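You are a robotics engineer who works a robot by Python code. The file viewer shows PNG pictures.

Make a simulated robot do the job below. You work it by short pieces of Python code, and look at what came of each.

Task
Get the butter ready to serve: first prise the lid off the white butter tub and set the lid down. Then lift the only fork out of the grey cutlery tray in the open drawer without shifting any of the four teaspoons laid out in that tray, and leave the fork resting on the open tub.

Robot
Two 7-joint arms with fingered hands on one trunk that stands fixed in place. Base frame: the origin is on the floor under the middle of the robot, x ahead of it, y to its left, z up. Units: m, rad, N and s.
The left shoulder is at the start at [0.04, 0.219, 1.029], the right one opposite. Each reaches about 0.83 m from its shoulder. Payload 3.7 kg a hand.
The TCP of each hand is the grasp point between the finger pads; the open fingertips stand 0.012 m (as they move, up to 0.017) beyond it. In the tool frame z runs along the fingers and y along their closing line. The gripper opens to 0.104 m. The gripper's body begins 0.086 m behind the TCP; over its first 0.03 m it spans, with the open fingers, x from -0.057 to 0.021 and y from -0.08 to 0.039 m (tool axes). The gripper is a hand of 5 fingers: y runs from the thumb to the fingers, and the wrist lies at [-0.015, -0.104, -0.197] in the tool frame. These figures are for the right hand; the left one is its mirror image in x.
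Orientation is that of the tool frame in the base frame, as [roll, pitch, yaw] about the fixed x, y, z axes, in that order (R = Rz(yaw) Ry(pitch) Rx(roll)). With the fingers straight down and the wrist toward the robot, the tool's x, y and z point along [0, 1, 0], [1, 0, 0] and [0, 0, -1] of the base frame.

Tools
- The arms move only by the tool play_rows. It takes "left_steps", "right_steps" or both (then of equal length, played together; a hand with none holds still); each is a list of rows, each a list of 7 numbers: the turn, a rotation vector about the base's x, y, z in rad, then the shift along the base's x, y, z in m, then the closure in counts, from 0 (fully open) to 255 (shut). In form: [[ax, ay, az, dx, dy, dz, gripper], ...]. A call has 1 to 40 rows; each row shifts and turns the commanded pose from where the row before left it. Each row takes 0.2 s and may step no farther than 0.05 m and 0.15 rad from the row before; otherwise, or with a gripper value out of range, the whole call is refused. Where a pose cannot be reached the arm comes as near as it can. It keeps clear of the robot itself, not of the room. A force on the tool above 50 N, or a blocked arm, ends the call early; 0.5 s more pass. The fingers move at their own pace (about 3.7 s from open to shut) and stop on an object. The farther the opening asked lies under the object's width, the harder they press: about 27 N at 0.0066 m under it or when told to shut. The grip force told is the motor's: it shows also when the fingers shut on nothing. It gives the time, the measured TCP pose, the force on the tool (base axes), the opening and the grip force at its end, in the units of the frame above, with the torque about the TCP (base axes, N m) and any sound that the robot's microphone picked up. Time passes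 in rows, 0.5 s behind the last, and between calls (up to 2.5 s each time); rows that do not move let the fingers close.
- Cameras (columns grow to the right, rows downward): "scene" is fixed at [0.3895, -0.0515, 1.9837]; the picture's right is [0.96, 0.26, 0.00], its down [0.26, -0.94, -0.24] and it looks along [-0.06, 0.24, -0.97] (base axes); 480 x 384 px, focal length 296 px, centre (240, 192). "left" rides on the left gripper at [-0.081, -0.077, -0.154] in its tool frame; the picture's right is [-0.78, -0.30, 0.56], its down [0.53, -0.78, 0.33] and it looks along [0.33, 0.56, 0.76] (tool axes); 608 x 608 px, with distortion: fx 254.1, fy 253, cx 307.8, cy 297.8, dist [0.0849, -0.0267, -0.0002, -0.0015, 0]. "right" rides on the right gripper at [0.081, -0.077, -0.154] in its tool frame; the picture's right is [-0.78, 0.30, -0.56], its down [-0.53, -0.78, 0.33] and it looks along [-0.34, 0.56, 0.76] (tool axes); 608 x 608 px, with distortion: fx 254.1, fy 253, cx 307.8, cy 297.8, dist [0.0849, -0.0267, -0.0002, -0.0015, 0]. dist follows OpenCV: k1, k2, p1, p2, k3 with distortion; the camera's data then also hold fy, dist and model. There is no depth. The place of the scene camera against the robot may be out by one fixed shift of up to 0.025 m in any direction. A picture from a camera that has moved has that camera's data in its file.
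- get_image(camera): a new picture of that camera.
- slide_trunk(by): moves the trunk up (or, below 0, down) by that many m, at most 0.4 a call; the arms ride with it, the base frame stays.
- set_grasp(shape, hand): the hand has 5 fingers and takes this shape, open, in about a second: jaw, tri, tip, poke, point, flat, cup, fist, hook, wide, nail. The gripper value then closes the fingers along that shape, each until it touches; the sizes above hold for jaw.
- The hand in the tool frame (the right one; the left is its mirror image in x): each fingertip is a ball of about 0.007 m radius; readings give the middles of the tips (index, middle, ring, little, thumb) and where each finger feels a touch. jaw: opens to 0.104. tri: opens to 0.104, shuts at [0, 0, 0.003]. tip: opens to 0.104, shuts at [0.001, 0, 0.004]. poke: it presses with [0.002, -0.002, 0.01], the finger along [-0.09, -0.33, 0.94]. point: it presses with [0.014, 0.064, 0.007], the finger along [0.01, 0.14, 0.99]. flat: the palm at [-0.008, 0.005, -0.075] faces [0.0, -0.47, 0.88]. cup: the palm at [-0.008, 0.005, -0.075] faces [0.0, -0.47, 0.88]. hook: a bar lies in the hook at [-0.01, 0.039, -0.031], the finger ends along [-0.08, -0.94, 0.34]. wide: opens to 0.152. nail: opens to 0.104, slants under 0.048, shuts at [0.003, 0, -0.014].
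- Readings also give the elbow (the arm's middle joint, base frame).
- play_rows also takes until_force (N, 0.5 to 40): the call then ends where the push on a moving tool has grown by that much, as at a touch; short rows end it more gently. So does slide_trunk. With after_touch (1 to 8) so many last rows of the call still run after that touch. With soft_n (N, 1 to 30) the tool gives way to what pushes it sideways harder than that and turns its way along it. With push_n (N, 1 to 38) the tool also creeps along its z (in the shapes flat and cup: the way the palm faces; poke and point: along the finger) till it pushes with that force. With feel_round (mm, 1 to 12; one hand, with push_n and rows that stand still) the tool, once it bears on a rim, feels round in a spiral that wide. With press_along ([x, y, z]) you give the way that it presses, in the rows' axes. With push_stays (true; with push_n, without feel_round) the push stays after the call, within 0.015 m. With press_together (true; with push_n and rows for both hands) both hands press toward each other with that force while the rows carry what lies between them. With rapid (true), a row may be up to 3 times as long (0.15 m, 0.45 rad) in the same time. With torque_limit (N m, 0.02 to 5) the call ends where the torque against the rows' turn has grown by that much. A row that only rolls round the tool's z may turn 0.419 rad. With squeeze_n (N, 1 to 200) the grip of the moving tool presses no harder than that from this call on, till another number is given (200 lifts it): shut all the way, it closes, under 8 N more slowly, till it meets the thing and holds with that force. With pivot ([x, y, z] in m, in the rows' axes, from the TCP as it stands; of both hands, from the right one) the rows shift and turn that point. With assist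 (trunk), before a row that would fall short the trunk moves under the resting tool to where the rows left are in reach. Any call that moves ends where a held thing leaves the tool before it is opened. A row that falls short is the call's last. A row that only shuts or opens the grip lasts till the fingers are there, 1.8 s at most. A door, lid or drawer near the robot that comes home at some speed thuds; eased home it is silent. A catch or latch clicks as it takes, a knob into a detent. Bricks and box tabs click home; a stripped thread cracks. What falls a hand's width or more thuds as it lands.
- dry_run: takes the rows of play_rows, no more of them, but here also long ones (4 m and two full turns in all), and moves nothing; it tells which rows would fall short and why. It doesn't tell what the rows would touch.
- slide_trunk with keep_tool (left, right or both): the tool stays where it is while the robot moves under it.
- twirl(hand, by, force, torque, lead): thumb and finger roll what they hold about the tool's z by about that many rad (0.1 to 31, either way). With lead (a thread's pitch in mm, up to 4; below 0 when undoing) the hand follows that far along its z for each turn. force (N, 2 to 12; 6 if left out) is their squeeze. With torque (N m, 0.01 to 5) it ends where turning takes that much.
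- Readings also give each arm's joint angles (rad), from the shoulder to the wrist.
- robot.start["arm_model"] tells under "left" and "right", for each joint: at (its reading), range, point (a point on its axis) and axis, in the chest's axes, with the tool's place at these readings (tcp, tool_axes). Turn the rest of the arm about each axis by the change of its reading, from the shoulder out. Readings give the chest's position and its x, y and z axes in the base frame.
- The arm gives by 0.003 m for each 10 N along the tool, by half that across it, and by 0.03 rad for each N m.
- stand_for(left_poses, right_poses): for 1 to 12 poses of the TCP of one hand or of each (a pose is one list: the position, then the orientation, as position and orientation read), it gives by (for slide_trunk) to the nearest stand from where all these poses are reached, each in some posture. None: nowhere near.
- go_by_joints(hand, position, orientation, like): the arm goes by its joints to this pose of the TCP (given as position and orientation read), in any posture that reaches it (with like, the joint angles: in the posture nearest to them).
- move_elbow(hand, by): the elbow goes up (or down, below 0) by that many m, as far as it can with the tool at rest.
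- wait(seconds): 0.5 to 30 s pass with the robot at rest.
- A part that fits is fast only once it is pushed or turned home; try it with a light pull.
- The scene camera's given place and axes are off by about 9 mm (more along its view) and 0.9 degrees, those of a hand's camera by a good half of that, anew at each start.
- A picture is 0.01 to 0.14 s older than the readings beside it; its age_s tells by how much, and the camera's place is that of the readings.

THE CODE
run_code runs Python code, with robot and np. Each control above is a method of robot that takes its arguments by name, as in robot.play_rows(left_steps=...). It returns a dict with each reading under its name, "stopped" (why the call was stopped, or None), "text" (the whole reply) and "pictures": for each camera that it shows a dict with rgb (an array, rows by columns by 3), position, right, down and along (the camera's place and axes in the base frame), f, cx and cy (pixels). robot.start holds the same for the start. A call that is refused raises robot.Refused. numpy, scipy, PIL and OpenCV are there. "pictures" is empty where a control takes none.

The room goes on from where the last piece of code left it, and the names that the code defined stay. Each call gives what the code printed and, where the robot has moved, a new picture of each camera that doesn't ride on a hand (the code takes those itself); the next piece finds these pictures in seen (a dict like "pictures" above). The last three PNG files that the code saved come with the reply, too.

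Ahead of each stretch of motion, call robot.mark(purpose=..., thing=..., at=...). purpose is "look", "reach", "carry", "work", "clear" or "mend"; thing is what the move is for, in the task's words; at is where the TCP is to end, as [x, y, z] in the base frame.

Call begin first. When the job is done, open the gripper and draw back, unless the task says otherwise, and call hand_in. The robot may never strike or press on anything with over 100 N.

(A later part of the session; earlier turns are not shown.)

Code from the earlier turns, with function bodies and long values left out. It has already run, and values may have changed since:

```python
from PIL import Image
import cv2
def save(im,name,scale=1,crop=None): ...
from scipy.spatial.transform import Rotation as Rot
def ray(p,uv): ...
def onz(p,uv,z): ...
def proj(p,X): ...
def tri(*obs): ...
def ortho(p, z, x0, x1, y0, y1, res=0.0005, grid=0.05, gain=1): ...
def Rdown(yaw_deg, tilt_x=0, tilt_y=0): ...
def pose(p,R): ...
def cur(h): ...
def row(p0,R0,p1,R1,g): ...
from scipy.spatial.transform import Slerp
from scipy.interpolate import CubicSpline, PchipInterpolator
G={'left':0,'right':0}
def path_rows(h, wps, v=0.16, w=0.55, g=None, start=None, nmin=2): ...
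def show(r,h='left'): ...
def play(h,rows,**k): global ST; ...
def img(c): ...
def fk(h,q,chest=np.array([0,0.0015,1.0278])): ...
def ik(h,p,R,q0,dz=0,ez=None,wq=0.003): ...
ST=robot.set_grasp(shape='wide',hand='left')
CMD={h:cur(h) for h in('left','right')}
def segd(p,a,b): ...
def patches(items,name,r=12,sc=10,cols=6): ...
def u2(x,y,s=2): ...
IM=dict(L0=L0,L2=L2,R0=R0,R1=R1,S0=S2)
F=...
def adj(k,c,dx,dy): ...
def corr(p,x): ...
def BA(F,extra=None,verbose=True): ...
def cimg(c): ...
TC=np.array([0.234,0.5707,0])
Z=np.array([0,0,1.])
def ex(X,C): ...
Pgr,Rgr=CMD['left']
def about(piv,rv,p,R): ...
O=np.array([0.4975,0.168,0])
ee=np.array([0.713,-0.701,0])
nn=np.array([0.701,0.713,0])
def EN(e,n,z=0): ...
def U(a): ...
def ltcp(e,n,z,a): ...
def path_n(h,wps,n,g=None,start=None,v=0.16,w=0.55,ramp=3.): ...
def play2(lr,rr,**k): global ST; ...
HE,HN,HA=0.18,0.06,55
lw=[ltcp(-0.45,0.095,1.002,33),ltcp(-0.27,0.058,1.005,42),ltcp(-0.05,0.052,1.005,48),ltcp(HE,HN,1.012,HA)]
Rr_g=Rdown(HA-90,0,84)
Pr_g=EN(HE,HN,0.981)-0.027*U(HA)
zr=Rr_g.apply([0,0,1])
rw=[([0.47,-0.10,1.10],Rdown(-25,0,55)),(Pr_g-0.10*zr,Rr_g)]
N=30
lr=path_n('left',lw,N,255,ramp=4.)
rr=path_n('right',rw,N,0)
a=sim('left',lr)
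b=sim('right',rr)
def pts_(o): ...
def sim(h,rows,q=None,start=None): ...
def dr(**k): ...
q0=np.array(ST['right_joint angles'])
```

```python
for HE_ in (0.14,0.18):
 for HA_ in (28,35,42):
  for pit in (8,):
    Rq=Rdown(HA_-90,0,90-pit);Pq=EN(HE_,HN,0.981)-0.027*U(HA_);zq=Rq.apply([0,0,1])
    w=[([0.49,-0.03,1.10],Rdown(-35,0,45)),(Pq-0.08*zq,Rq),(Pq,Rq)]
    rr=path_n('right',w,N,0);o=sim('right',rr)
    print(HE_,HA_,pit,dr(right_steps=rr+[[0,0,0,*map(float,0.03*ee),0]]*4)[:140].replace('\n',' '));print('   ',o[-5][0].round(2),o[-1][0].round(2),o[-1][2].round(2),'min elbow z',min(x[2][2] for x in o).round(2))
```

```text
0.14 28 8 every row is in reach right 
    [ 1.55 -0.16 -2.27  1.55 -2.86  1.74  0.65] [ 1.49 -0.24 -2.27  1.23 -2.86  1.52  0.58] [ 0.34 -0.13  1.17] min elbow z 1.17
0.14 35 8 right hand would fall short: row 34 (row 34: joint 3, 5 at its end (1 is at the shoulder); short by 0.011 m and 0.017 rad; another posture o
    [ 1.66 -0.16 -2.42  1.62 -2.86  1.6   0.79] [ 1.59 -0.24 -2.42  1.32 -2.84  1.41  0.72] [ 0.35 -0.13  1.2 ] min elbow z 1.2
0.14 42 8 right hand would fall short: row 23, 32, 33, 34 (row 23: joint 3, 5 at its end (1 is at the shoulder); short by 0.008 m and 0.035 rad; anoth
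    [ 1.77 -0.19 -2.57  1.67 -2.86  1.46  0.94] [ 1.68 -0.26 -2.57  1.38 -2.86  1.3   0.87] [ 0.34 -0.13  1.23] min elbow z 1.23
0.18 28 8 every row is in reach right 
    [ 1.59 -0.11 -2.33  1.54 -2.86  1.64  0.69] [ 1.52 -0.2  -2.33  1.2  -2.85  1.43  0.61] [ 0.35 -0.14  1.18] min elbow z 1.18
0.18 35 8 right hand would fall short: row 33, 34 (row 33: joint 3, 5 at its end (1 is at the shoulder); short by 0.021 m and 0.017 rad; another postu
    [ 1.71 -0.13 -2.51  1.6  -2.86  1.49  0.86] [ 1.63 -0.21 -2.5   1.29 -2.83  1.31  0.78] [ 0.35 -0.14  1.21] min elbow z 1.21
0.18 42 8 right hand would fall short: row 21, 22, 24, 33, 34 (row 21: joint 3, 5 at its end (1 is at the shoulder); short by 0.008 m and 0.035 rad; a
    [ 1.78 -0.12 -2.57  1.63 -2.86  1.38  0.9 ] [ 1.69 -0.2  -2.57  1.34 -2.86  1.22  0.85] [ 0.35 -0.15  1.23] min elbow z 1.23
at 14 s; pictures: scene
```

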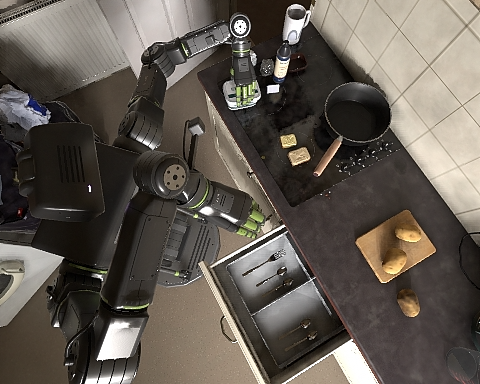

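```python
CH=np.array([0,0.0015,1.209])
for HA_ in (35,45,55):
    Rq=Rdown(HA_-90,0,83);Pq=EN(0.18,HN,0.981)-0.027*U(HA_);zq=Rq.apply([0,0,1])
    for ez in (1.05,1.12,1.18,1.24):
        s=''
        for P in (Pq-0.08*zq,Pq,Pq+0.1*ee):
            q,e,pts=ik('right',P,Rq,np.array([1.2,0.5,-1.7,1.5,-0.5,-1.1,-2.8]),0.181,ez,0.0003)
            s+=f'{q.round(2)} {e:.3f} {pts[3].round(2)} | '
        print(HA_,ez,s)
```

```text
35 1.05 [ 1.13  0.27 -1.74  1.68 -0.38 -1.51 -3.  ] 0.000 [ 0.32 -0.29  1.07] | [ 1.11  0.08 -1.65  1.28 -0.38 -1.3  -3.  ] 0.000 [ 0.32 -0.22  1.07] | [ 1.1   0.17 -1.52  1.11 -0.44 -1.01 -3.  ] 0.000 [ 0.32 -0.25  1.07] | 
35 1.12 [ 1.31  0.22 -1.96  1.68 -0.22 -1.57 -2.81] 0.000 [ 0.34 -0.27  1.12] | [ 1.31  0.03 -1.96  1.28 -0.15 -1.36 -2.78] 0.000 [ 0.34 -0.21  1.12] | [ 1.31  0.14 -1.92  1.11 -0.22 -1.08 -2.75] 0.000 [ 0.34 -0.24  1.12] | 
35 1.18 [ 1.52  0.1  -2.23  1.68 -0.01 -1.6  -2.56] 0.000 [ 0.36 -0.24  1.18] | [ 1.52 -0.11 -2.31  1.28  0.13 -1.36 -2.51] 0.000 [ 0.35 -0.17  1.18] | [ 1.52 -0.   -2.37  1.11  0.07 -1.1  -2.44] 0.000 [ 0.36 -0.21  1.18] | 
35 1.24 [ 1.72 -0.11 -2.51  1.68  0.26 -1.56 -2.25] 0.000 [ 0.35 -0.17  1.24] | [ 1.64 -0.25 -2.57  1.28  0.35 -1.31 -2.3 ] 0.000 [ 0.34 -0.13  1.21] | [ 1.59 -0.09 -2.57  1.11  0.2  -1.08 -2.31] 0.000 [ 0.36 -0.18  1.2 ] | 
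45 1.05 [ 1.12  0.42 -1.7   1.71 -0.44 -1.23 -3.  ] 0.000 [ 0.31 -0.33  1.08] | [ 1.1   0.19 -1.63  1.34 -0.44 -1.08 -3.  ] 0.000 [ 0.32 -0.26  1.07] | [ 1.07  0.26 -1.46  1.13 -0.52 -0.76 -3.  ] 0.000 [ 0.31 -0.28  1.06] | 
45 1.12 [ 1.29  0.38 -1.93  1.71 -0.35 -1.3  -2.83] 0.000 [ 0.33 -0.32  1.12] | [ 1.31  0.15 -1.94  1.34 -0.28 -1.15 -2.77] 0.000 [ 0.34 -0.25  1.12] | [ 1.3   0.23 -1.89  1.13 -0.37 -0.86 -2.7 ] 0.000 [ 0.34 -0.27  1.12] | 
45 1.18 [ 1.51  0.26 -2.22  1.71 -0.21 -1.37 -2.57] 0.000 [ 0.35 -0.29  1.18] | [ 1.52  0.02 -2.29  1.34 -0.07 -1.2  -2.49] 0.000 [ 0.36 -0.21  1.18] | [ 1.52  0.1  -2.36  1.13 -0.16 -0.94 -2.36] 0.000 [ 0.36 -0.24  1.18] | 
45 1.24 [ 1.72  0.05 -2.53  1.71 -0.02 -1.4  -2.26] 0.000 [ 0.36 -0.23  1.24] | [ 1.66 -0.14 -2.57  1.34  0.11 -1.2  -2.24] 0.000 [ 0.35 -0.16  1.22] | [ 1.6   0.   -2.57  1.13 -0.06 -0.95 -2.2 ] 0.000 [ 0.36 -0.21  1.2 ] | 
55 1.05 [ 1.08  0.53 -1.61  1.67 -0.52 -0.89 -3.  ] 0.000 [ 0.29 -0.36  1.07] | [ 1.08  0.28 -1.57  1.35 -0.52 -0.81 -3.  ] 0.000 [ 0.31 -0.29  1.06] | [ 1.02  0.3  -1.33  1.08 -0.64 -0.46 -3.  ] 0.000 [ 0.31 -0.29  1.05] | 
55 1.12 [ 1.28  0.5  -1.88  1.67 -0.48 -0.98 -2.8 ] 0.000 [ 0.31 -0.35  1.12] | [ 1.3   0.24 -1.92  1.35 -0.42 -0.92 -2.72] 0.000 [ 0.34 -0.28  1.12] | [ 1.3   0.29 -1.87  1.08 -0.58 -0.62 -2.55] 0.000 [ 0.34 -0.29  1.12] | 
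55 1.18 [ 1.51  0.39 -2.21  1.67 -0.41 -1.09 -2.53] 0.000 [ 0.34 -0.33  1.18] | [ 1.52  0.12 -2.28  1.35 -0.28 -1.01 -2.42] 0.000 [ 0.36 -0.24  1.18] | [ 1.52  0.16 -2.38  1.08 -0.43 -0.76 -2.17] 0.000 [ 0.35 -0.26  1.18] | 
55 1.24 [ 1.72  0.18 -2.56  1.67 -0.28 -1.2  -2.21] 0.000 [ 0.35 -0.27  1.24] | [ 1.65 -0.04 -2.57  1.35 -0.15 -1.05 -2.17] 0.000 [ 0.36 -0.2   1.22] | [ 1.59  0.08 -2.57  1.08 -0.36 -0.8  -2.02] 0.000 [ 0.36 -0.23  1.2 ] |
at 14 s; pictures: none, as the robot has not moved
```

```python
HE,HN,HA=0.18,0.06,50
Rr_g=Rdown(HA-90,0,83);Pr_g=EN(HE,HN,0.981)-0.027*U(HA);zr=Rr_g.apply([0,0,1])
Ppre=Pr_g-0.08*zr
qt=ik('right',Ppre,Rr_g,np.array([1.2,0.5,-1.7,1.5,-0.5,-1.1,-2.8]),0.181,1.135,0.0003)[0];print(qt)
W=[]
for s in np.linspace(0,1,21)[1:]:
    p,Rm,pts=fk('right',q0+s*(qt-q0),CH);W.append((p,Rot.from_matrix(Rm)))
    if len(W)%2==0: print(round(s,1),p.round(2),Rm[:,2].round(2),Rm[:,1].round(2),pts[3].round(2),pts[5].round(2))
W[-1]=(Ppre,Rr_g)
rr=path_n('right',W,24,0)
print(np.abs(np.array(rr)).max(0),dr(right_steps=rr+[[0,0,0,*map(float,0.04*zr),0]]*2+[[0,0,0,*map(float,0.03*ee),0]]*4))
```

```text
[ 1.3457  0.4241 -1.9832  1.7011 -0.3917 -1.1669 -2.7577]
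0.1 [0.36 0.1  1.3 ] [-0.17  0.15 -0.97] [ 0.97  0.22 -0.13] [ 0.27 -0.25  1.43] [0.3  0.03 1.5 ]
0.2 [0.37 0.14 1.27] [-0.32  0.31 -0.89] [ 0.9   0.4  -0.19] [ 0.29 -0.26  1.4 ] [0.34 0.02 1.46]
0.3 [0.38 0.17 1.25] [-0.44  0.47 -0.76] [ 0.84  0.52 -0.16] [ 0.31 -0.27  1.37] [0.38 0.01 1.41]
0.4 [0.39 0.2  1.24] [-0.5   0.64 -0.59] [ 0.82  0.56 -0.09] [ 0.32 -0.28  1.34] [0.41 0.   1.36]
0.5 [0.42 0.21 1.24] [-0.47  0.79 -0.39] [ 0.86  0.51 -0.  ] [ 0.33 -0.29  1.31] [ 0.43 -0.01  1.3 ]
0.6 [0.46 0.2  1.22] [-0.36  0.91 -0.2 ] [0.93 0.38 0.05] [ 0.34 -0.3   1.27] [ 0.44 -0.02  1.24]
0.7 [0.51 0.18 1.19] [-0.16  0.99 -0.06] [0.99 0.16 0.06] [ 0.34 -0.31  1.24] [ 0.44 -0.04  1.18]
0.8 [0.56 0.13 1.14] [0.11 0.99 0.01] [ 0.99 -0.11  0.03] [ 0.34 -0.31  1.2 ] [ 0.44 -0.05  1.12]
0.9 [0.59 0.08 1.07] [ 0.39  0.92 -0.01] [ 0.92 -0.39 -0.  ] [ 0.34 -0.32  1.17] [ 0.42 -0.07  1.06]
1.0 [0.6  0.   0.99] [ 0.64  0.76 -0.12] [ 0.77 -0.64  0.  ] [ 0.33 -0.33  1.13] [ 0.39 -0.08  1.  ]
[0.1296 0.0633 0.1272 0.0254 0.0261 0.0286 0.    ] every row is in reach
right
at 14 s; pictures: scene
```

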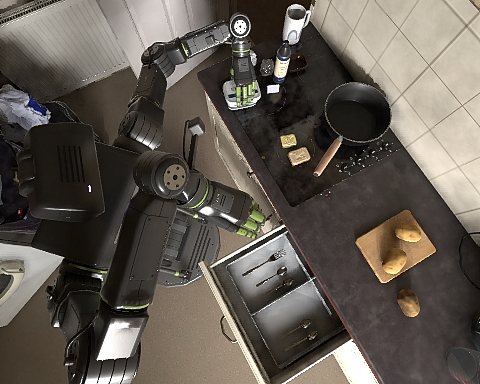

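```python
robot.mark(purpose='reach',thing='white butter tub',at=[float(v) for v in Ppre])
ST=robot.go_by_joints(hand='right',position=[float(v) for v in Ppre],orientation=[float(v) for v in Rr_g.as_euler('xyz')],like=[float(v) for v in qt])
show(ST,'right');CMD['right']=(Ppre,Rr_g)
print(ST['left_ft_force'],ST['left_position'])
lw1=[ltcp(-0.45,0.095,1.002,33),ltcp(-0.28,0.062,1.005,42)]
lw2=[ltcp(-0.05,0.055,1.005,46),ltcp(HE,HN,1.012,HA)]
if not ST['stopped']:
    robot.mark(purpose='carry',thing='white butter tub',at=[float(v) for v in lw2[-1][0]])
    r=play('left',path_n('left',lw1,11,255,ramp=3.5))
    print(dr(left_steps=path_n('left',lw2,18,255)))
    save(cimg('left'),'a.png',2);save(cimg('right'),'b.png',2)
```

```text
t: 18.8
right_position: [0.5995, 0.0035, 0.9918]
right_orientation: [-3.134, -1.449, 0.866]
right_ft_force: [0.6, 0.5, 0.3]
right_moment: [-0.06, 0.02, 0.0]
right_opening: 0.1037
right_grasp_force: 0.1
right_shape: jaw
right_fingertips: [[0.0053, 0.0586, 0.0032], [-0.0104, 0.0583, 0.0046], [-0.0284, 0.059, -0.0003], [-0.0432, 0.0568, -0.0197], [-0.0004, -0.059, 0.0021]]
right_joint angles: [1.342, 0.436, -1.979, 1.71, -0.4, -1.164, -2.756]
right_elbow: [0.326, -0.3326, 1.134]
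trunk travel left (down, up): [-0.446, 0.025]
chest position: [0.0011, 0.003, 1.2107]
[0.2, -0.2, -3.4] [0.2169, 0.5619, 0.9878]
t: 21.4
left_position: [0.3266, 0.396, 1.0026]
left_orientation: [3.137, -0.002, 0.737]
left_ft_force: [-0.7, 0.5, -2.0]
left_moment: [-0.03, 0.08, 0.0]
left_opening: 0.0938
left_grasp_force: 14.9
left_shape: wide
left_fingertips: [[-0.0069, 0.0569, 0.0038], [0.0116, 0.0528, 0.0038], [0.0267, 0.054, -0.0006], [0.0435, 0.0509, -0.0157], [0.0006, -0.0514, 0.0034]]
left_touch: [[-0.0059, 0.0497, -0.0044], [0.011, 0.049, 0.002], [0.0276, 0.0487, 0.0001], -, [-0.0003, -0.0462, -0.0058]]
left_joint angles: [-0.719, 1.201, 0.915, 2.075, 1.773, -1.304, -0.625]
left_elbow: [-0.0139, 0.521, 1.1274]
left joints allow a turn about the tool's z of: [2.793, -2.967]
trunk travel left (down, up): [-0.446, 0.025]
chest position: [0.0019, 0.0023, 1.2092]
every row is in reach
left
at 21 s; pictures: scene, a.png, b.png
```

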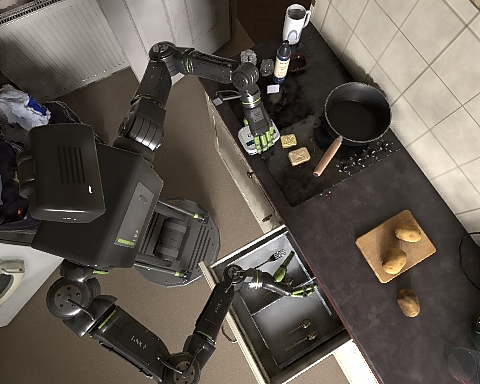

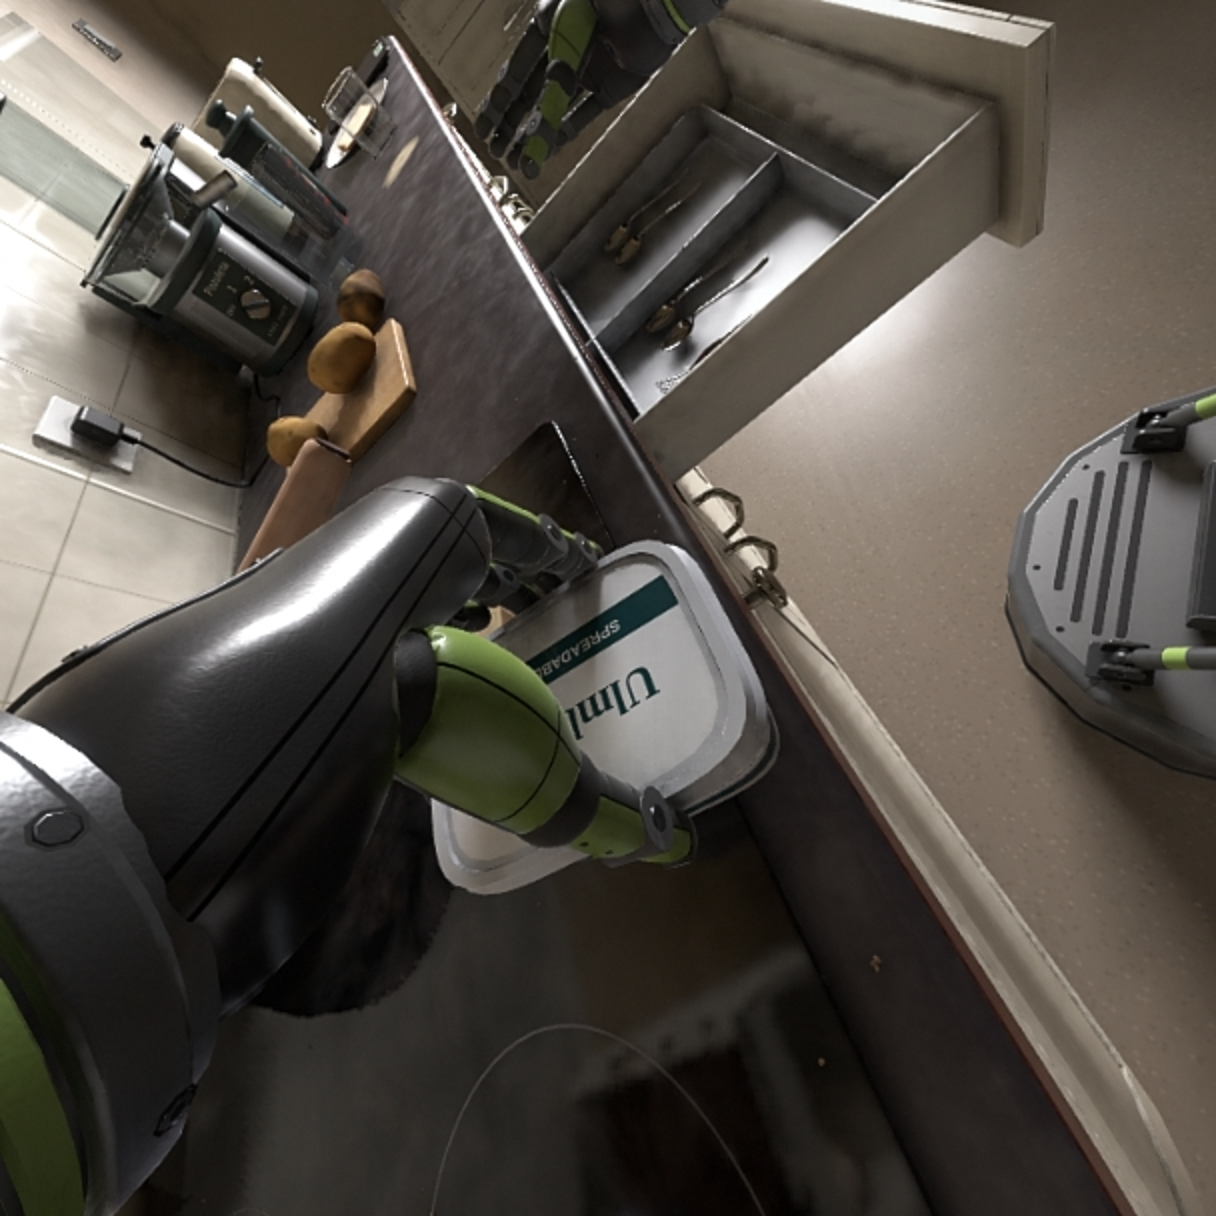

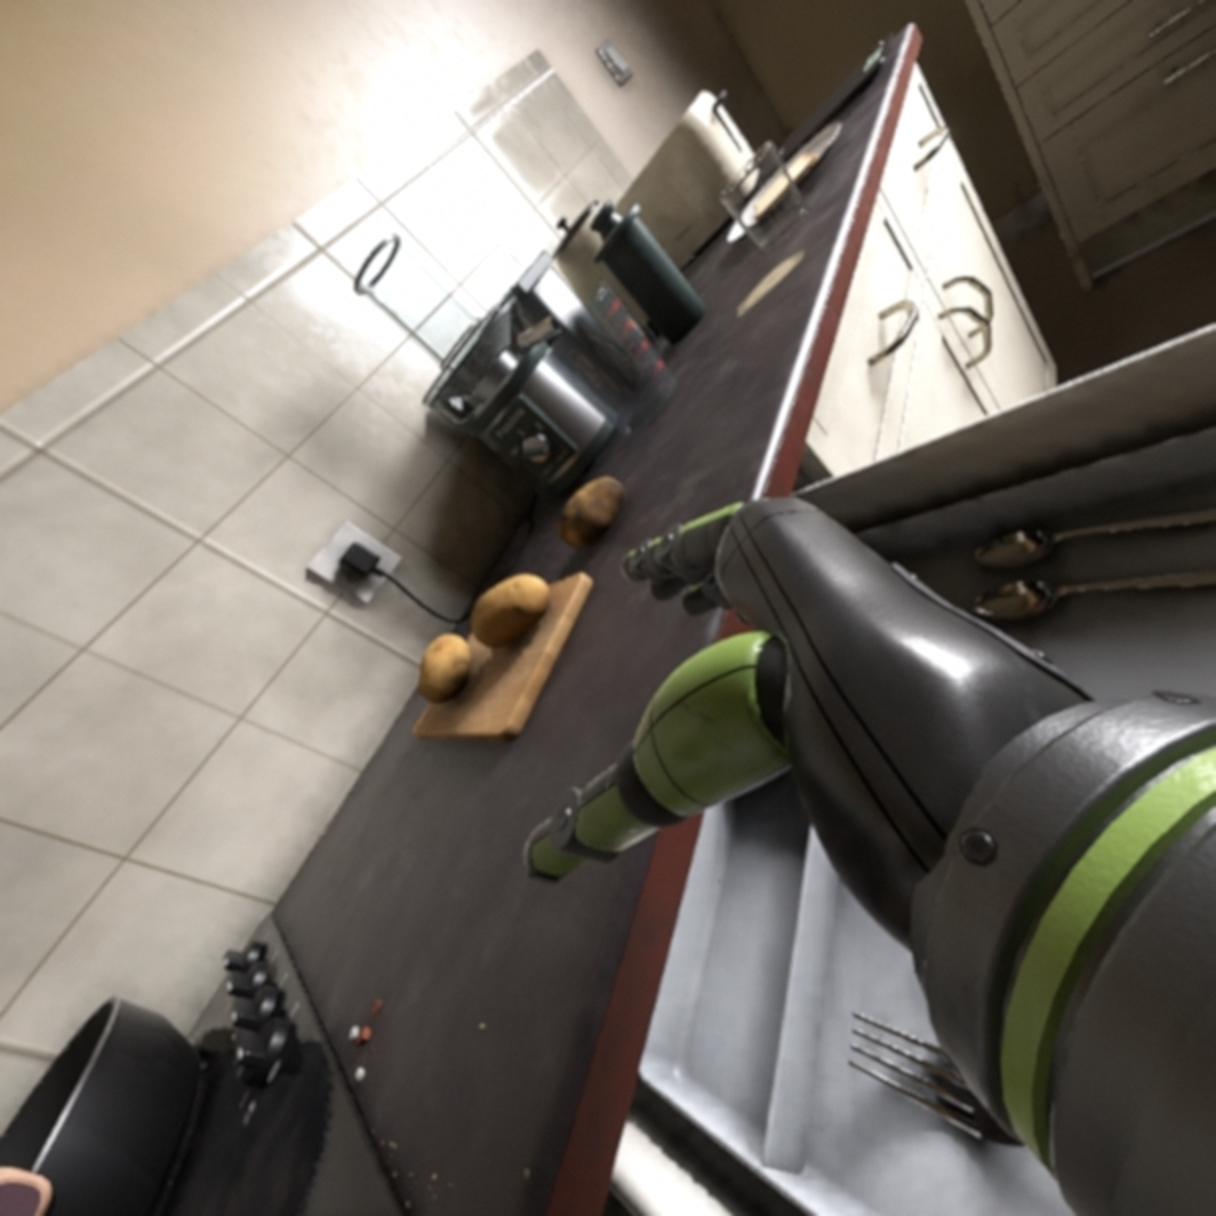

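```python
IM['L6']=img('left');IM['R6']=img('right')
lr=path_n('left',lw2,18,255)
o=sim('left',lr);print(o[-1][0].round(2),o[-1][1],o[-1][2])
for ez in (1.09,1.07,1.05):
    q,e,pts=ik('left',*CMD['left'],np.array(ST['left_joint angles']),0.181,ez,0.0003)
    o=sim('left',lr,q);print(ez,q.round(2),o[-1][0].round(2),o[-1][1],o[-1][2],min(x[2][2] for x in o))
```

```text
[-1.15  2.57  0.91  1.52  1.81 -0.37  0.19] 0.07177390517728578 [0.2957 0.3778 1.3107]
1.09 [-0.46  1.12  0.77  2.06  1.7  -1.46 -0.61] [-1.15  2.57  0.91  1.52  1.81 -0.37  0.19] 0.07177390517341978 [0.2957 0.3778 1.3107] 1.0943305002963124
1.07 [-0.35  1.06  0.72  2.06  1.66 -1.54 -0.6 ] [ 1.19  0.2  -0.7   1.05  0.91 -1.34 -0.18] 5.4406532015329195e-06 [0.3362 0.2706 1.1072] 1.053457768833677
1.05 [-0.25  1.    0.69  2.06  1.61 -1.62 -0.6 ] [ 1.17  0.18 -0.64  1.05  0.87 -1.36 -0.2 ] 5.396739587745502e-06 [0.3354 0.2643 1.102 ] 1.0417615847574382
at 21 s; pictures: none, as the robot has not moved
```

```python
ST=robot.move_elbow(hand='left',by=-0.065);show(ST)
t=dr(left_steps=lr);print(t)
o=sim('left',lr);print(o[-1][0].round(2),o[-1][1])
if t.startswith('every') and o[-1][1]<1e-3 and not ST['stopped']:
    r=play('left',lr)
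    L7=cimg('left');R7=cimg('right');save(L7,'a.png',2);save(R7,'b.png',2)
```

```text
t: 22.5
left_position: [0.3265, 0.396, 1.0026]
left_orientation: [3.137, -0.002, 0.736]
left_ft_force: [-0.2, 0.7, -4.4]
left_moment: [-0.06, 0.05, 0.02]
left_opening: 0.0938
left_grasp_force: 15.5
left_shape: wide
left_fingertips: [[-0.0069, 0.0569, 0.0038], [0.0116, 0.0528, 0.0038], [0.0279, 0.0538, -0.0005], [0.0435, 0.0509, -0.0157], [0.0006, -0.0514, 0.0034]]
left_touch: [[-0.006, 0.0487, -0.0041], [0.0112, 0.049, 0.0016], [0.0277, 0.0495, -0.0003], -, [-0.001, -0.0458, -0.0065]]
left_joint angles: [-0.347, 1.049, 0.728, 2.075, 1.649, -1.538, -0.592]
left_elbow: [0.0051, 0.5009, 1.0671]
trunk travel left (down, up): [-0.446, 0.025]
chest position: [0.0021, 0.0022, 1.2088]
every row is in reach
left 
[ 1.19  0.2  -0.7   1.05  0.91 -1.34 -0.18] 5.4384201895009655e-06
t: 27.4
left_position: [0.6545, 0.0691, 1.0091]
left_orientation: [3.141, 0.0, 0.874]
left_ft_force: [0.2, 0.3, -3.6]
left_moment: [-0.07, 0.01, 0.01]
left_opening: 0.0957
left_grasp_force: 14.6
left_shape: wide
left_fingertips: [[-0.006, 0.0578, 0.0031], [0.0112, 0.0545, 0.0037], [0.0284, 0.0561, -0.0001], [0.0435, 0.0509, -0.0157], [-0.0005, -0.0498, 0.0044]]
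left_touch: [[-0.0063, 0.0504, -0.0066], [0.0112, 0.0514, 0.0009], [0.028, 0.0509, -0.0005], -, [-0.0007, -0.0444, -0.0065]]
left_joint angles: [1.197, 0.23, -0.752, 1.086, 0.942, -1.321, -0.138]
left_elbow: [0.3359, 0.2794, 1.1067]
left joints allow a turn about the tool's z of: [0.698, -1.745]
trunk travel left (down, up): [-0.446, 0.025]
chest position: [0.0046, -0.0015, 1.2092]
at 27 s; pictures: scene, a.png, b.png
```

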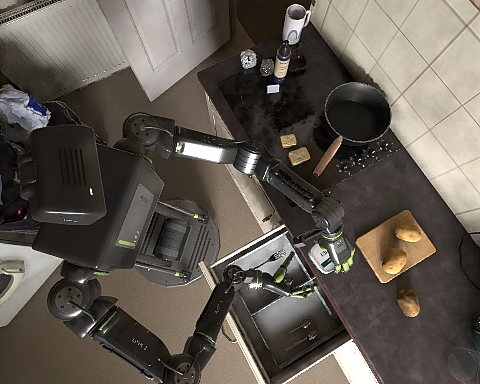

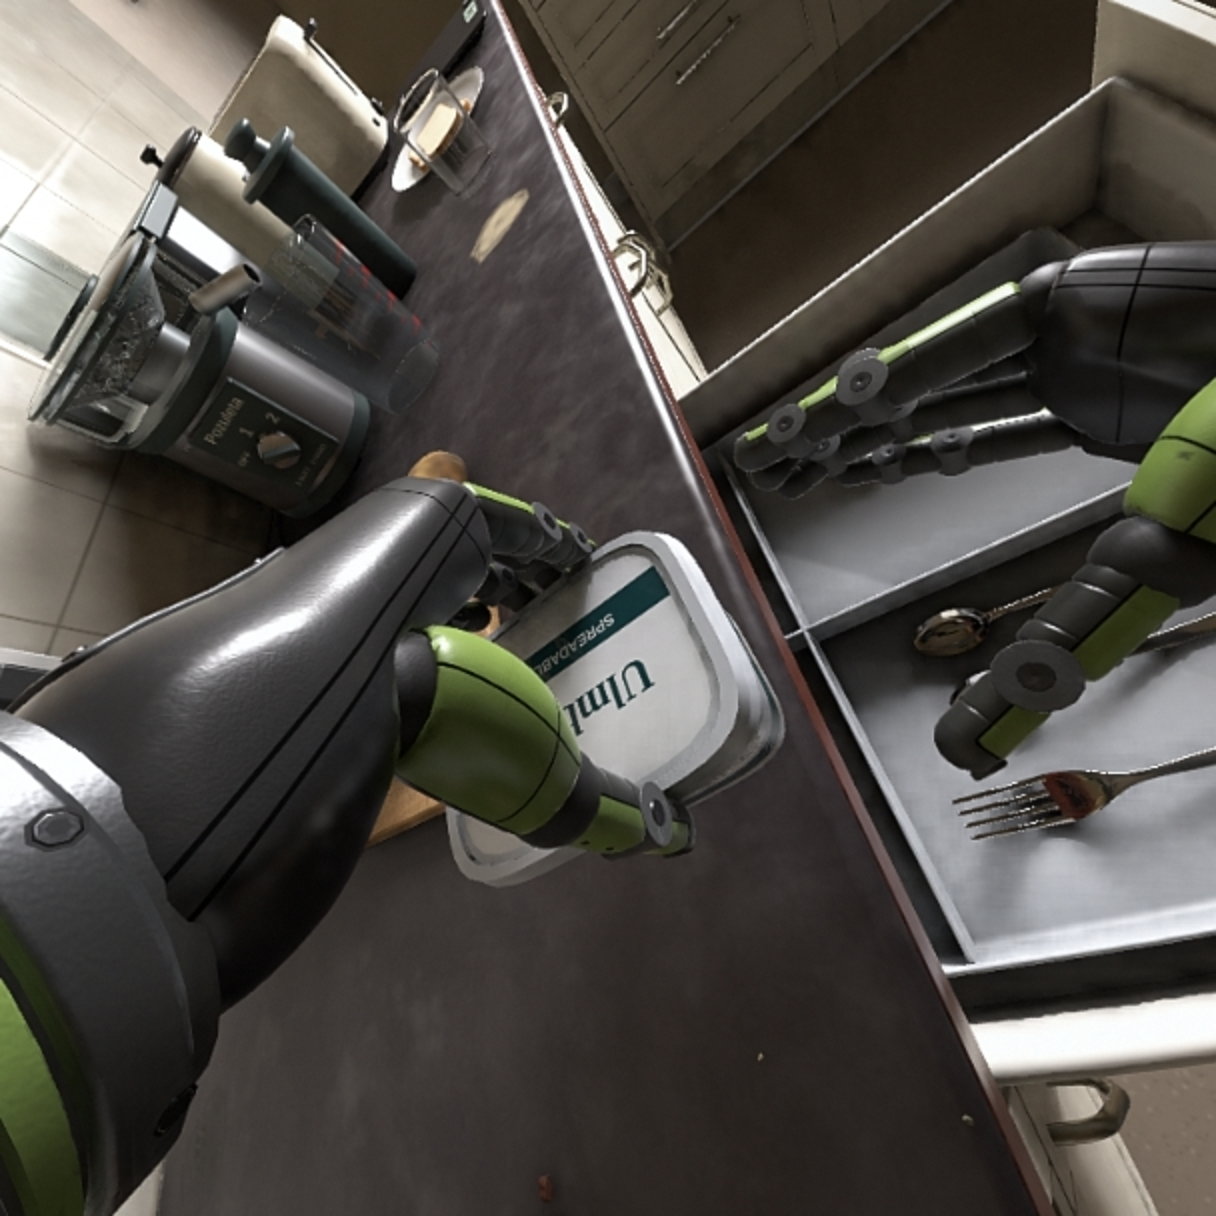

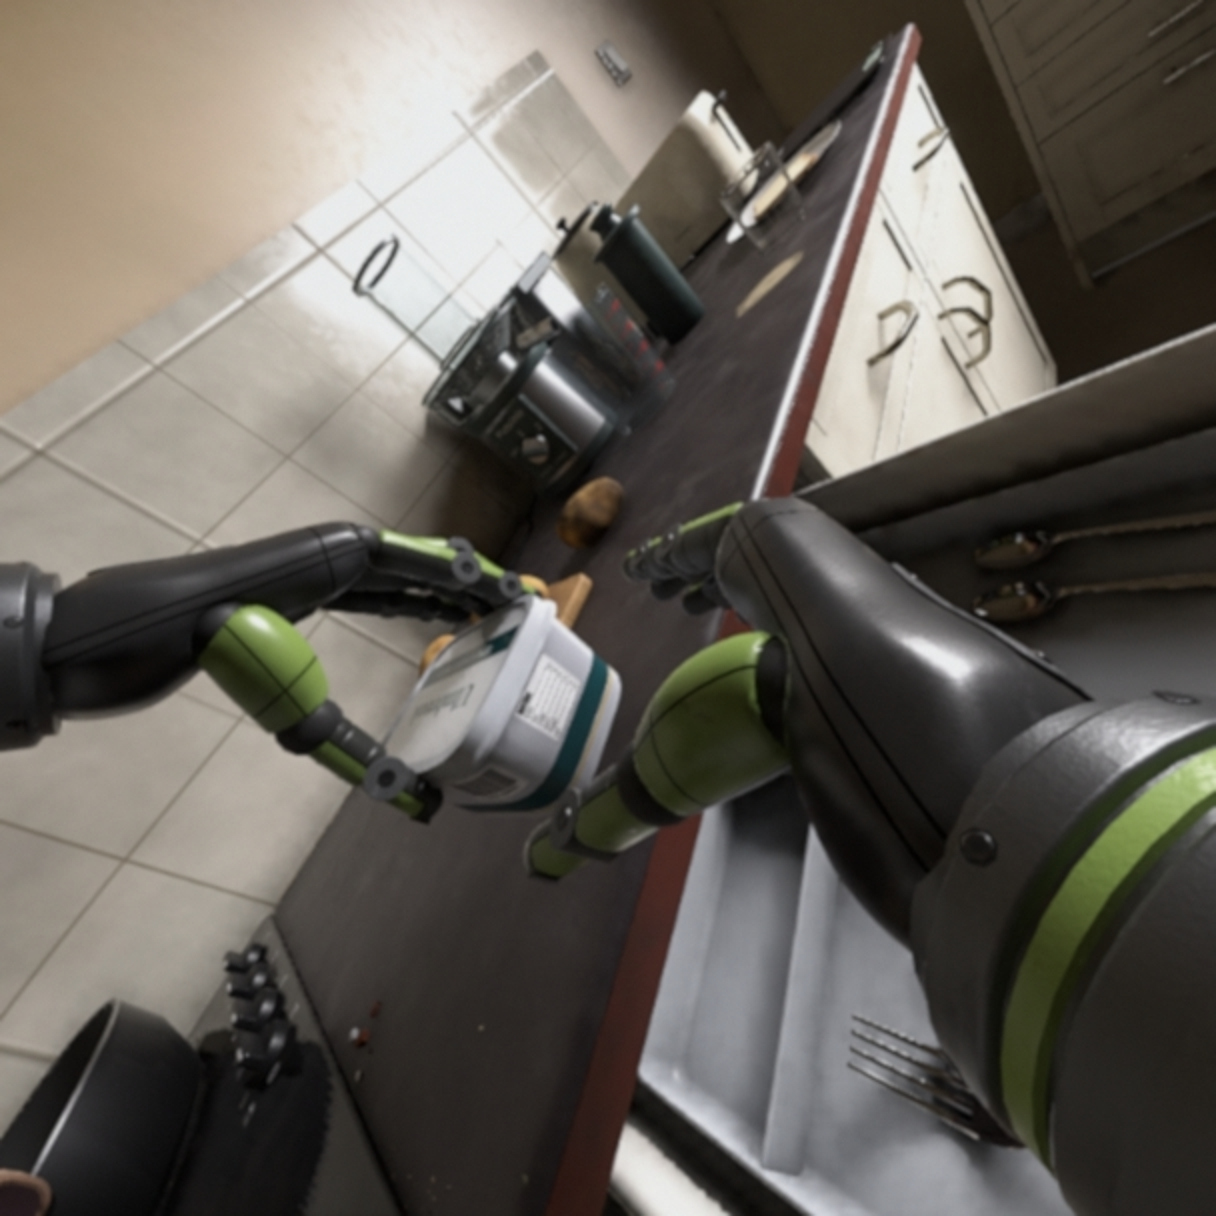

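```python
IM['L7']=img('left');IM['R7']=img('right')
adj('dr_fl_top','L3',1,-.4);adj('board1','L3',-1,0);adj('board2','L3',-2,-.2);adj('stripe3','L3',-.6,-.9);adj('stripe3','L0',-.4,0)
F['wc3'].update(L7=u2(760,1056),R7=u2(481,1027));F['wc1']['R6']=u2(354,1031);F['wc2']['R6']=u2(359,1074);F['wc3']['R6']=u2(482,1026)
F['gc']=dict(L7=u2(967,1120),R7=u2(524,1179))
F['tineL']=dict(L7=u2(971,838),R7=u2(848,1064),L0=u2(1092,407))
F['tineR']=dict(L7=u2(952,801),R7=u2(852,1016),L0=u2(1098,385))
F['hob']['L6']=u2(553,422);F['dr_fl_top']['L6']=u2(1054,23);F['dr_fl_bot']['L6']=u2(1020,248);F['sp1end']['L6']=u2(768,258);F['knob']['L6']=u2(768,587);F['oc3']['L6']=u2(876,963);F['board1']['L6']=u2(408,388);F['board2']['L6']=u2(392,320)
F['cross']=dict(L7=u2(803,631),L6=u2(595,341),R0=u2(575,558),R1=u2(518,598),S0=(195+817/7-.5,220+420/7-.5))
F['traymid']=dict(L6=u2(777,152),L2=u2(638,216),L3=u2(608,156),R1=u2(573,759),S0=(195+395/7-.5,220+671/7-.5))
F['board1']['R7']=u2(510,731);F['board2']['R7']=u2(582,574);F['board3']['R7']=u2(414,730)
def ex(X,C): 
    z=np.array([X[k][2] for k in('wc3','oc1','oc2','oc3')]+[X['wc1'][2]-.001,X['wc2'][2]-.001]);z2=np.array([X[k][2] for k in('stripe','stripe2','stripe3')])
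    return np.r_[(z-z.mean())/0.001,(z2-z2.mean())/0.0005]
patches([(k+' '+c,IM[c],uv) for k,d in F.items() for c,uv in d.items() if c in('L6','R6','L7','R7') or k in('tineL','tineR','cross','traymid')],'c.png',r=10,sc=10,cols=7)
CAL,C,X=BA(F,ex)
def rrect(a,b,r,z,n=8):
    o=[]
    for sx,sy,t0 in((1,1,0),(-1,1,90),(-1,-1,180),(1,-1,270)):
        for t in np.radians(t0+np.linspace(0,90,n)): o.append([sx*(a-r)+r*np.cos(t),sy*(b-r)+r*np.sin(t),z])
    return np.array(o+o[:1])
def overlay(p,curves,name,crop,sc,gain=1.3):
    a=np.array(Image.fromarray(np.array(p['rgb']).astype(np.uint8)).crop(crop).resize(((crop[2]-crop[0])*sc,(crop[3]-crop[1])*sc),Image.BICUBIC))
    a=(255*(a/255.)**(1/gain)).astype(np.uint8)
    for i,c in enumerate(curves):
        uv=((proj(p,c)+.5-np.array(crop[:2]))*sc).astype(np.int32);col=[(255,0,0),(255,200,0),(0,255,255),(255,0,255),(0,255,0)][i%5]
        if len(uv)>1: cv2.polylines(a,[uv],False,col,1)
        else: cv2.drawMarker(a,tuple(map(int,uv[0])),col,0,12,1)
    Image.fromarray(a).save(name)
ZT=X['stripe'][2]+0.002
Rt0=Rot.from_euler('z',31,degrees=True);T0=TC+ZT*Z
TM=[rrect(.0675,.0478,.024,0),rrect(.0675,.0478,.024,-.008),rrect(.060,.041,.02,-.068),Rt0.inv().apply(np.array([X['stripe'],X['stripe2'],X['stripe3']])-T0)]
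pl,Rl=cur('left');Q=Rl*Rgr.inv();Tn=pl+Q.apply(T0-Pgr);Rtn=Q*Rt0
cs=[Rtn.apply(m)+Tn for m in TM]
overlay(C['L7'],cs,'a.png',(200,240,420,460),5);overlay(C['R7'],cs,'b.png',(170,270,340,440),6)
```

```text
[[ 0.0003  0.0024  0.0039 -0.0083  0.0005  0.0033]
 [ 0.003  -0.0008 -0.0073  0.0015 -0.0061 -0.0008]
 [ 0.0123  0.0062  0.0216  0.0043  0.0052 -0.0139]]
[[0.0011 0.0012 0.0013 0.0021 0.0017 0.0018]
 [0.0013 0.0013 0.0012 0.0021 0.0024 0.002 ]
 [0.0072 0.006  0.0032 0.0052 0.0064 0.0027]]
stripe [0.2954 0.5786 0.9831] [0.0011 0.001  0.0016] {'L0': 0.2, 'L2': 0.3}
hob [0.5295 0.2102 0.9149] [0.0013 0.0009 0.0015] {'L0': 0.8, 'L2': 0.8, 'R0': 0.4, 'S0': 0.9, 'R1': 0.1, 'L3': 0.7, 'L6': 0.5}
crumb [0.3807 0.3638 0.9197] [0.0011 0.0009 0.0014] {'L0': 0.7, 'L2': 0.2, 'S0': 0.2, 'R1': 0.4, 'L3': 0.3}
dr_fl_top [ 0.2603 -0.0713  0.8662] [0.0012 0.0018 0.0019] {'R0': 0.0, 'L2': 0.3, 'S0': 0.2, 'R1': 0.4, 'L3': 0.2, 'L6': 0.3}
dr_fl_bot [ 0.2723 -0.0601  0.7153] [0.0013 0.0021 0.0026] {'R0': 0.3, 'L2': 0.0, 'R1': 1.1, 'L3': 0.9, 'L6': 0.2}
board1 [0.7726 0.1514 0.9222] [0.0018 0.0009 0.0015] {'L0': 0.5, 'R0': 0.1, 'S0': 0.3, 'L2': 0.2, 'R1': 1.0, 'L3': 0.1, 'L6': 0.7, 'R7': 1.3}
board2 [0.8864 0.0409 0.9233] [0.0023 0.001  0.0015] {'L0': 0.4, 'R0': 0.2, 'S0': 0.4, 'L2': 0.1, 'R1': 0.5, 'L3': 0.5, 'L6': 0.2, 'R7': 0.7}
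board3 [0.9291 0.3126 0.923 ] [0.0026 0.0013 0.0018] {'L0': 0.1, 'R0': 0.2, 'S0': 0.6, 'R1': 0.6, 'R7': 0.9}
pat1 [0.4422 0.4213 0.9323] [0.0014 0.0011 0.0021] {'L0': 0.6, 'L2': 0.2, 'S0': 1.0}
pat2 [0.4683 0.484  0.929 ] [0.0016 0.0011 0.0022] {'L0': 0.2, 'L2': 0.2}
knob [0.3458 0.305  0.8495] [0.001  0.001  0.0015] {'L0': 0.5, 'L2': 0.4, 'R0': 0.3, 'R1': 1.2, 'L3': 0.6, 'L6': 0.8}
wc1 [0.6497 0.3032 0.9135] [0.0014 0.001  0.0013] {'L0': 0.3, 'R0': 0.5, 'S0': 0.3, 'R1': 0.3, 'R6': 0.1}
wc2 [0.621  0.2849 0.9138] [0.0013 0.001  0.0013] {'L0': 0.4, 'R0': 0.5, 'S0': 0.5, 'R1': 0.4, 'R6': 0.3}
wc3 [0.5918 0.179  0.9122] [0.0011 0.0009 0.0012] {'L0': 0.0, 'R0': 0.2, 'L7': 0.4, 'R7': 0.4, 'R6': 0.3}
pan [0.5648 0.3071 1.0343] [0.0018 0.001  0.0019] {'L0': 0.3, 'R0': 0.4, 'S0': 0.3, 'R1': 0.2}
forkend [ 0.4275 -0.0687  0.7545] [0.0021 0.0025 0.007 ] {'S0': 0.4, 'R0': 0.2, 'R1': 0.1}
sp1end [ 0.4894 -0.0929  0.7515] [0.0017 0.002  0.0025] {'S0': 0.3, 'R0': 0.4, 'R1': 0.3, 'L2': 0.1, 'L6': 0.4}
oc1 [0.4    0.2962 0.9126] [0.0011 0.0009 0.0016] {'L0': 0.3, 'R0': 0.2, 'R1': 0.4}
oc2 [0.3504 0.3552 0.9122] [0.0011 0.0011 0.0016] {'L0': 0.6, 'R1': 0.5}
stripe2 [0.2002 0.5207 0.9833] [0.0011 0.001  0.0015] {'L0': 0.1, 'L3': 0.0}
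stripe3 [0.1922 0.5325 0.9833] [0.0011 0.001  0.0015] {'L0': 0.3, 'L3': 0.3}
cube [0.3631 0.667  0.944 ] [0.0013 0.0011 0.0018] {'L0': 0.2, 'L3': 0.1, 'S0': 0.2}
oc3 [0.246  0.461  0.9123] [0.001  0.0009 0.0014] {'L0': 0.6, 'L3': 0.0, 'L6': 0.3}
gc [0.5315 0.1487 0.9123] [0.0011 0.0011 0.0016] {'L7': 0.1, 'R7': 0.2}
tineL [0.5567 0.0739 0.7687] [0.0012 0.001  0.0018] {'L7': 0.2, 'R7': 0.2, 'L0': 0.5}
tineR [0.5698 0.0595 0.7709] [0.0012 0.001  0.0018] {'L7': 0.5, 'R7': 0.4, 'L0': 0.1}
cross [ 0.6848 -0.0114  0.7779] [0.0017 0.0013 0.0026] {'L7': 0.2, 'L6': 0.4, 'R0': 0.7, 'R1': 1.3, 'S0': 0.4}
traymid [ 0.4974 -0.1991  0.7805] [0.0018 0.0024 0.0024] {'L6': 0.4, 'L2': 0.2, 'L3': 0.8, 'R1': 0.4, 'S0': 0.1}
at 27 s; pictures: c.png, a.png, b.png
```

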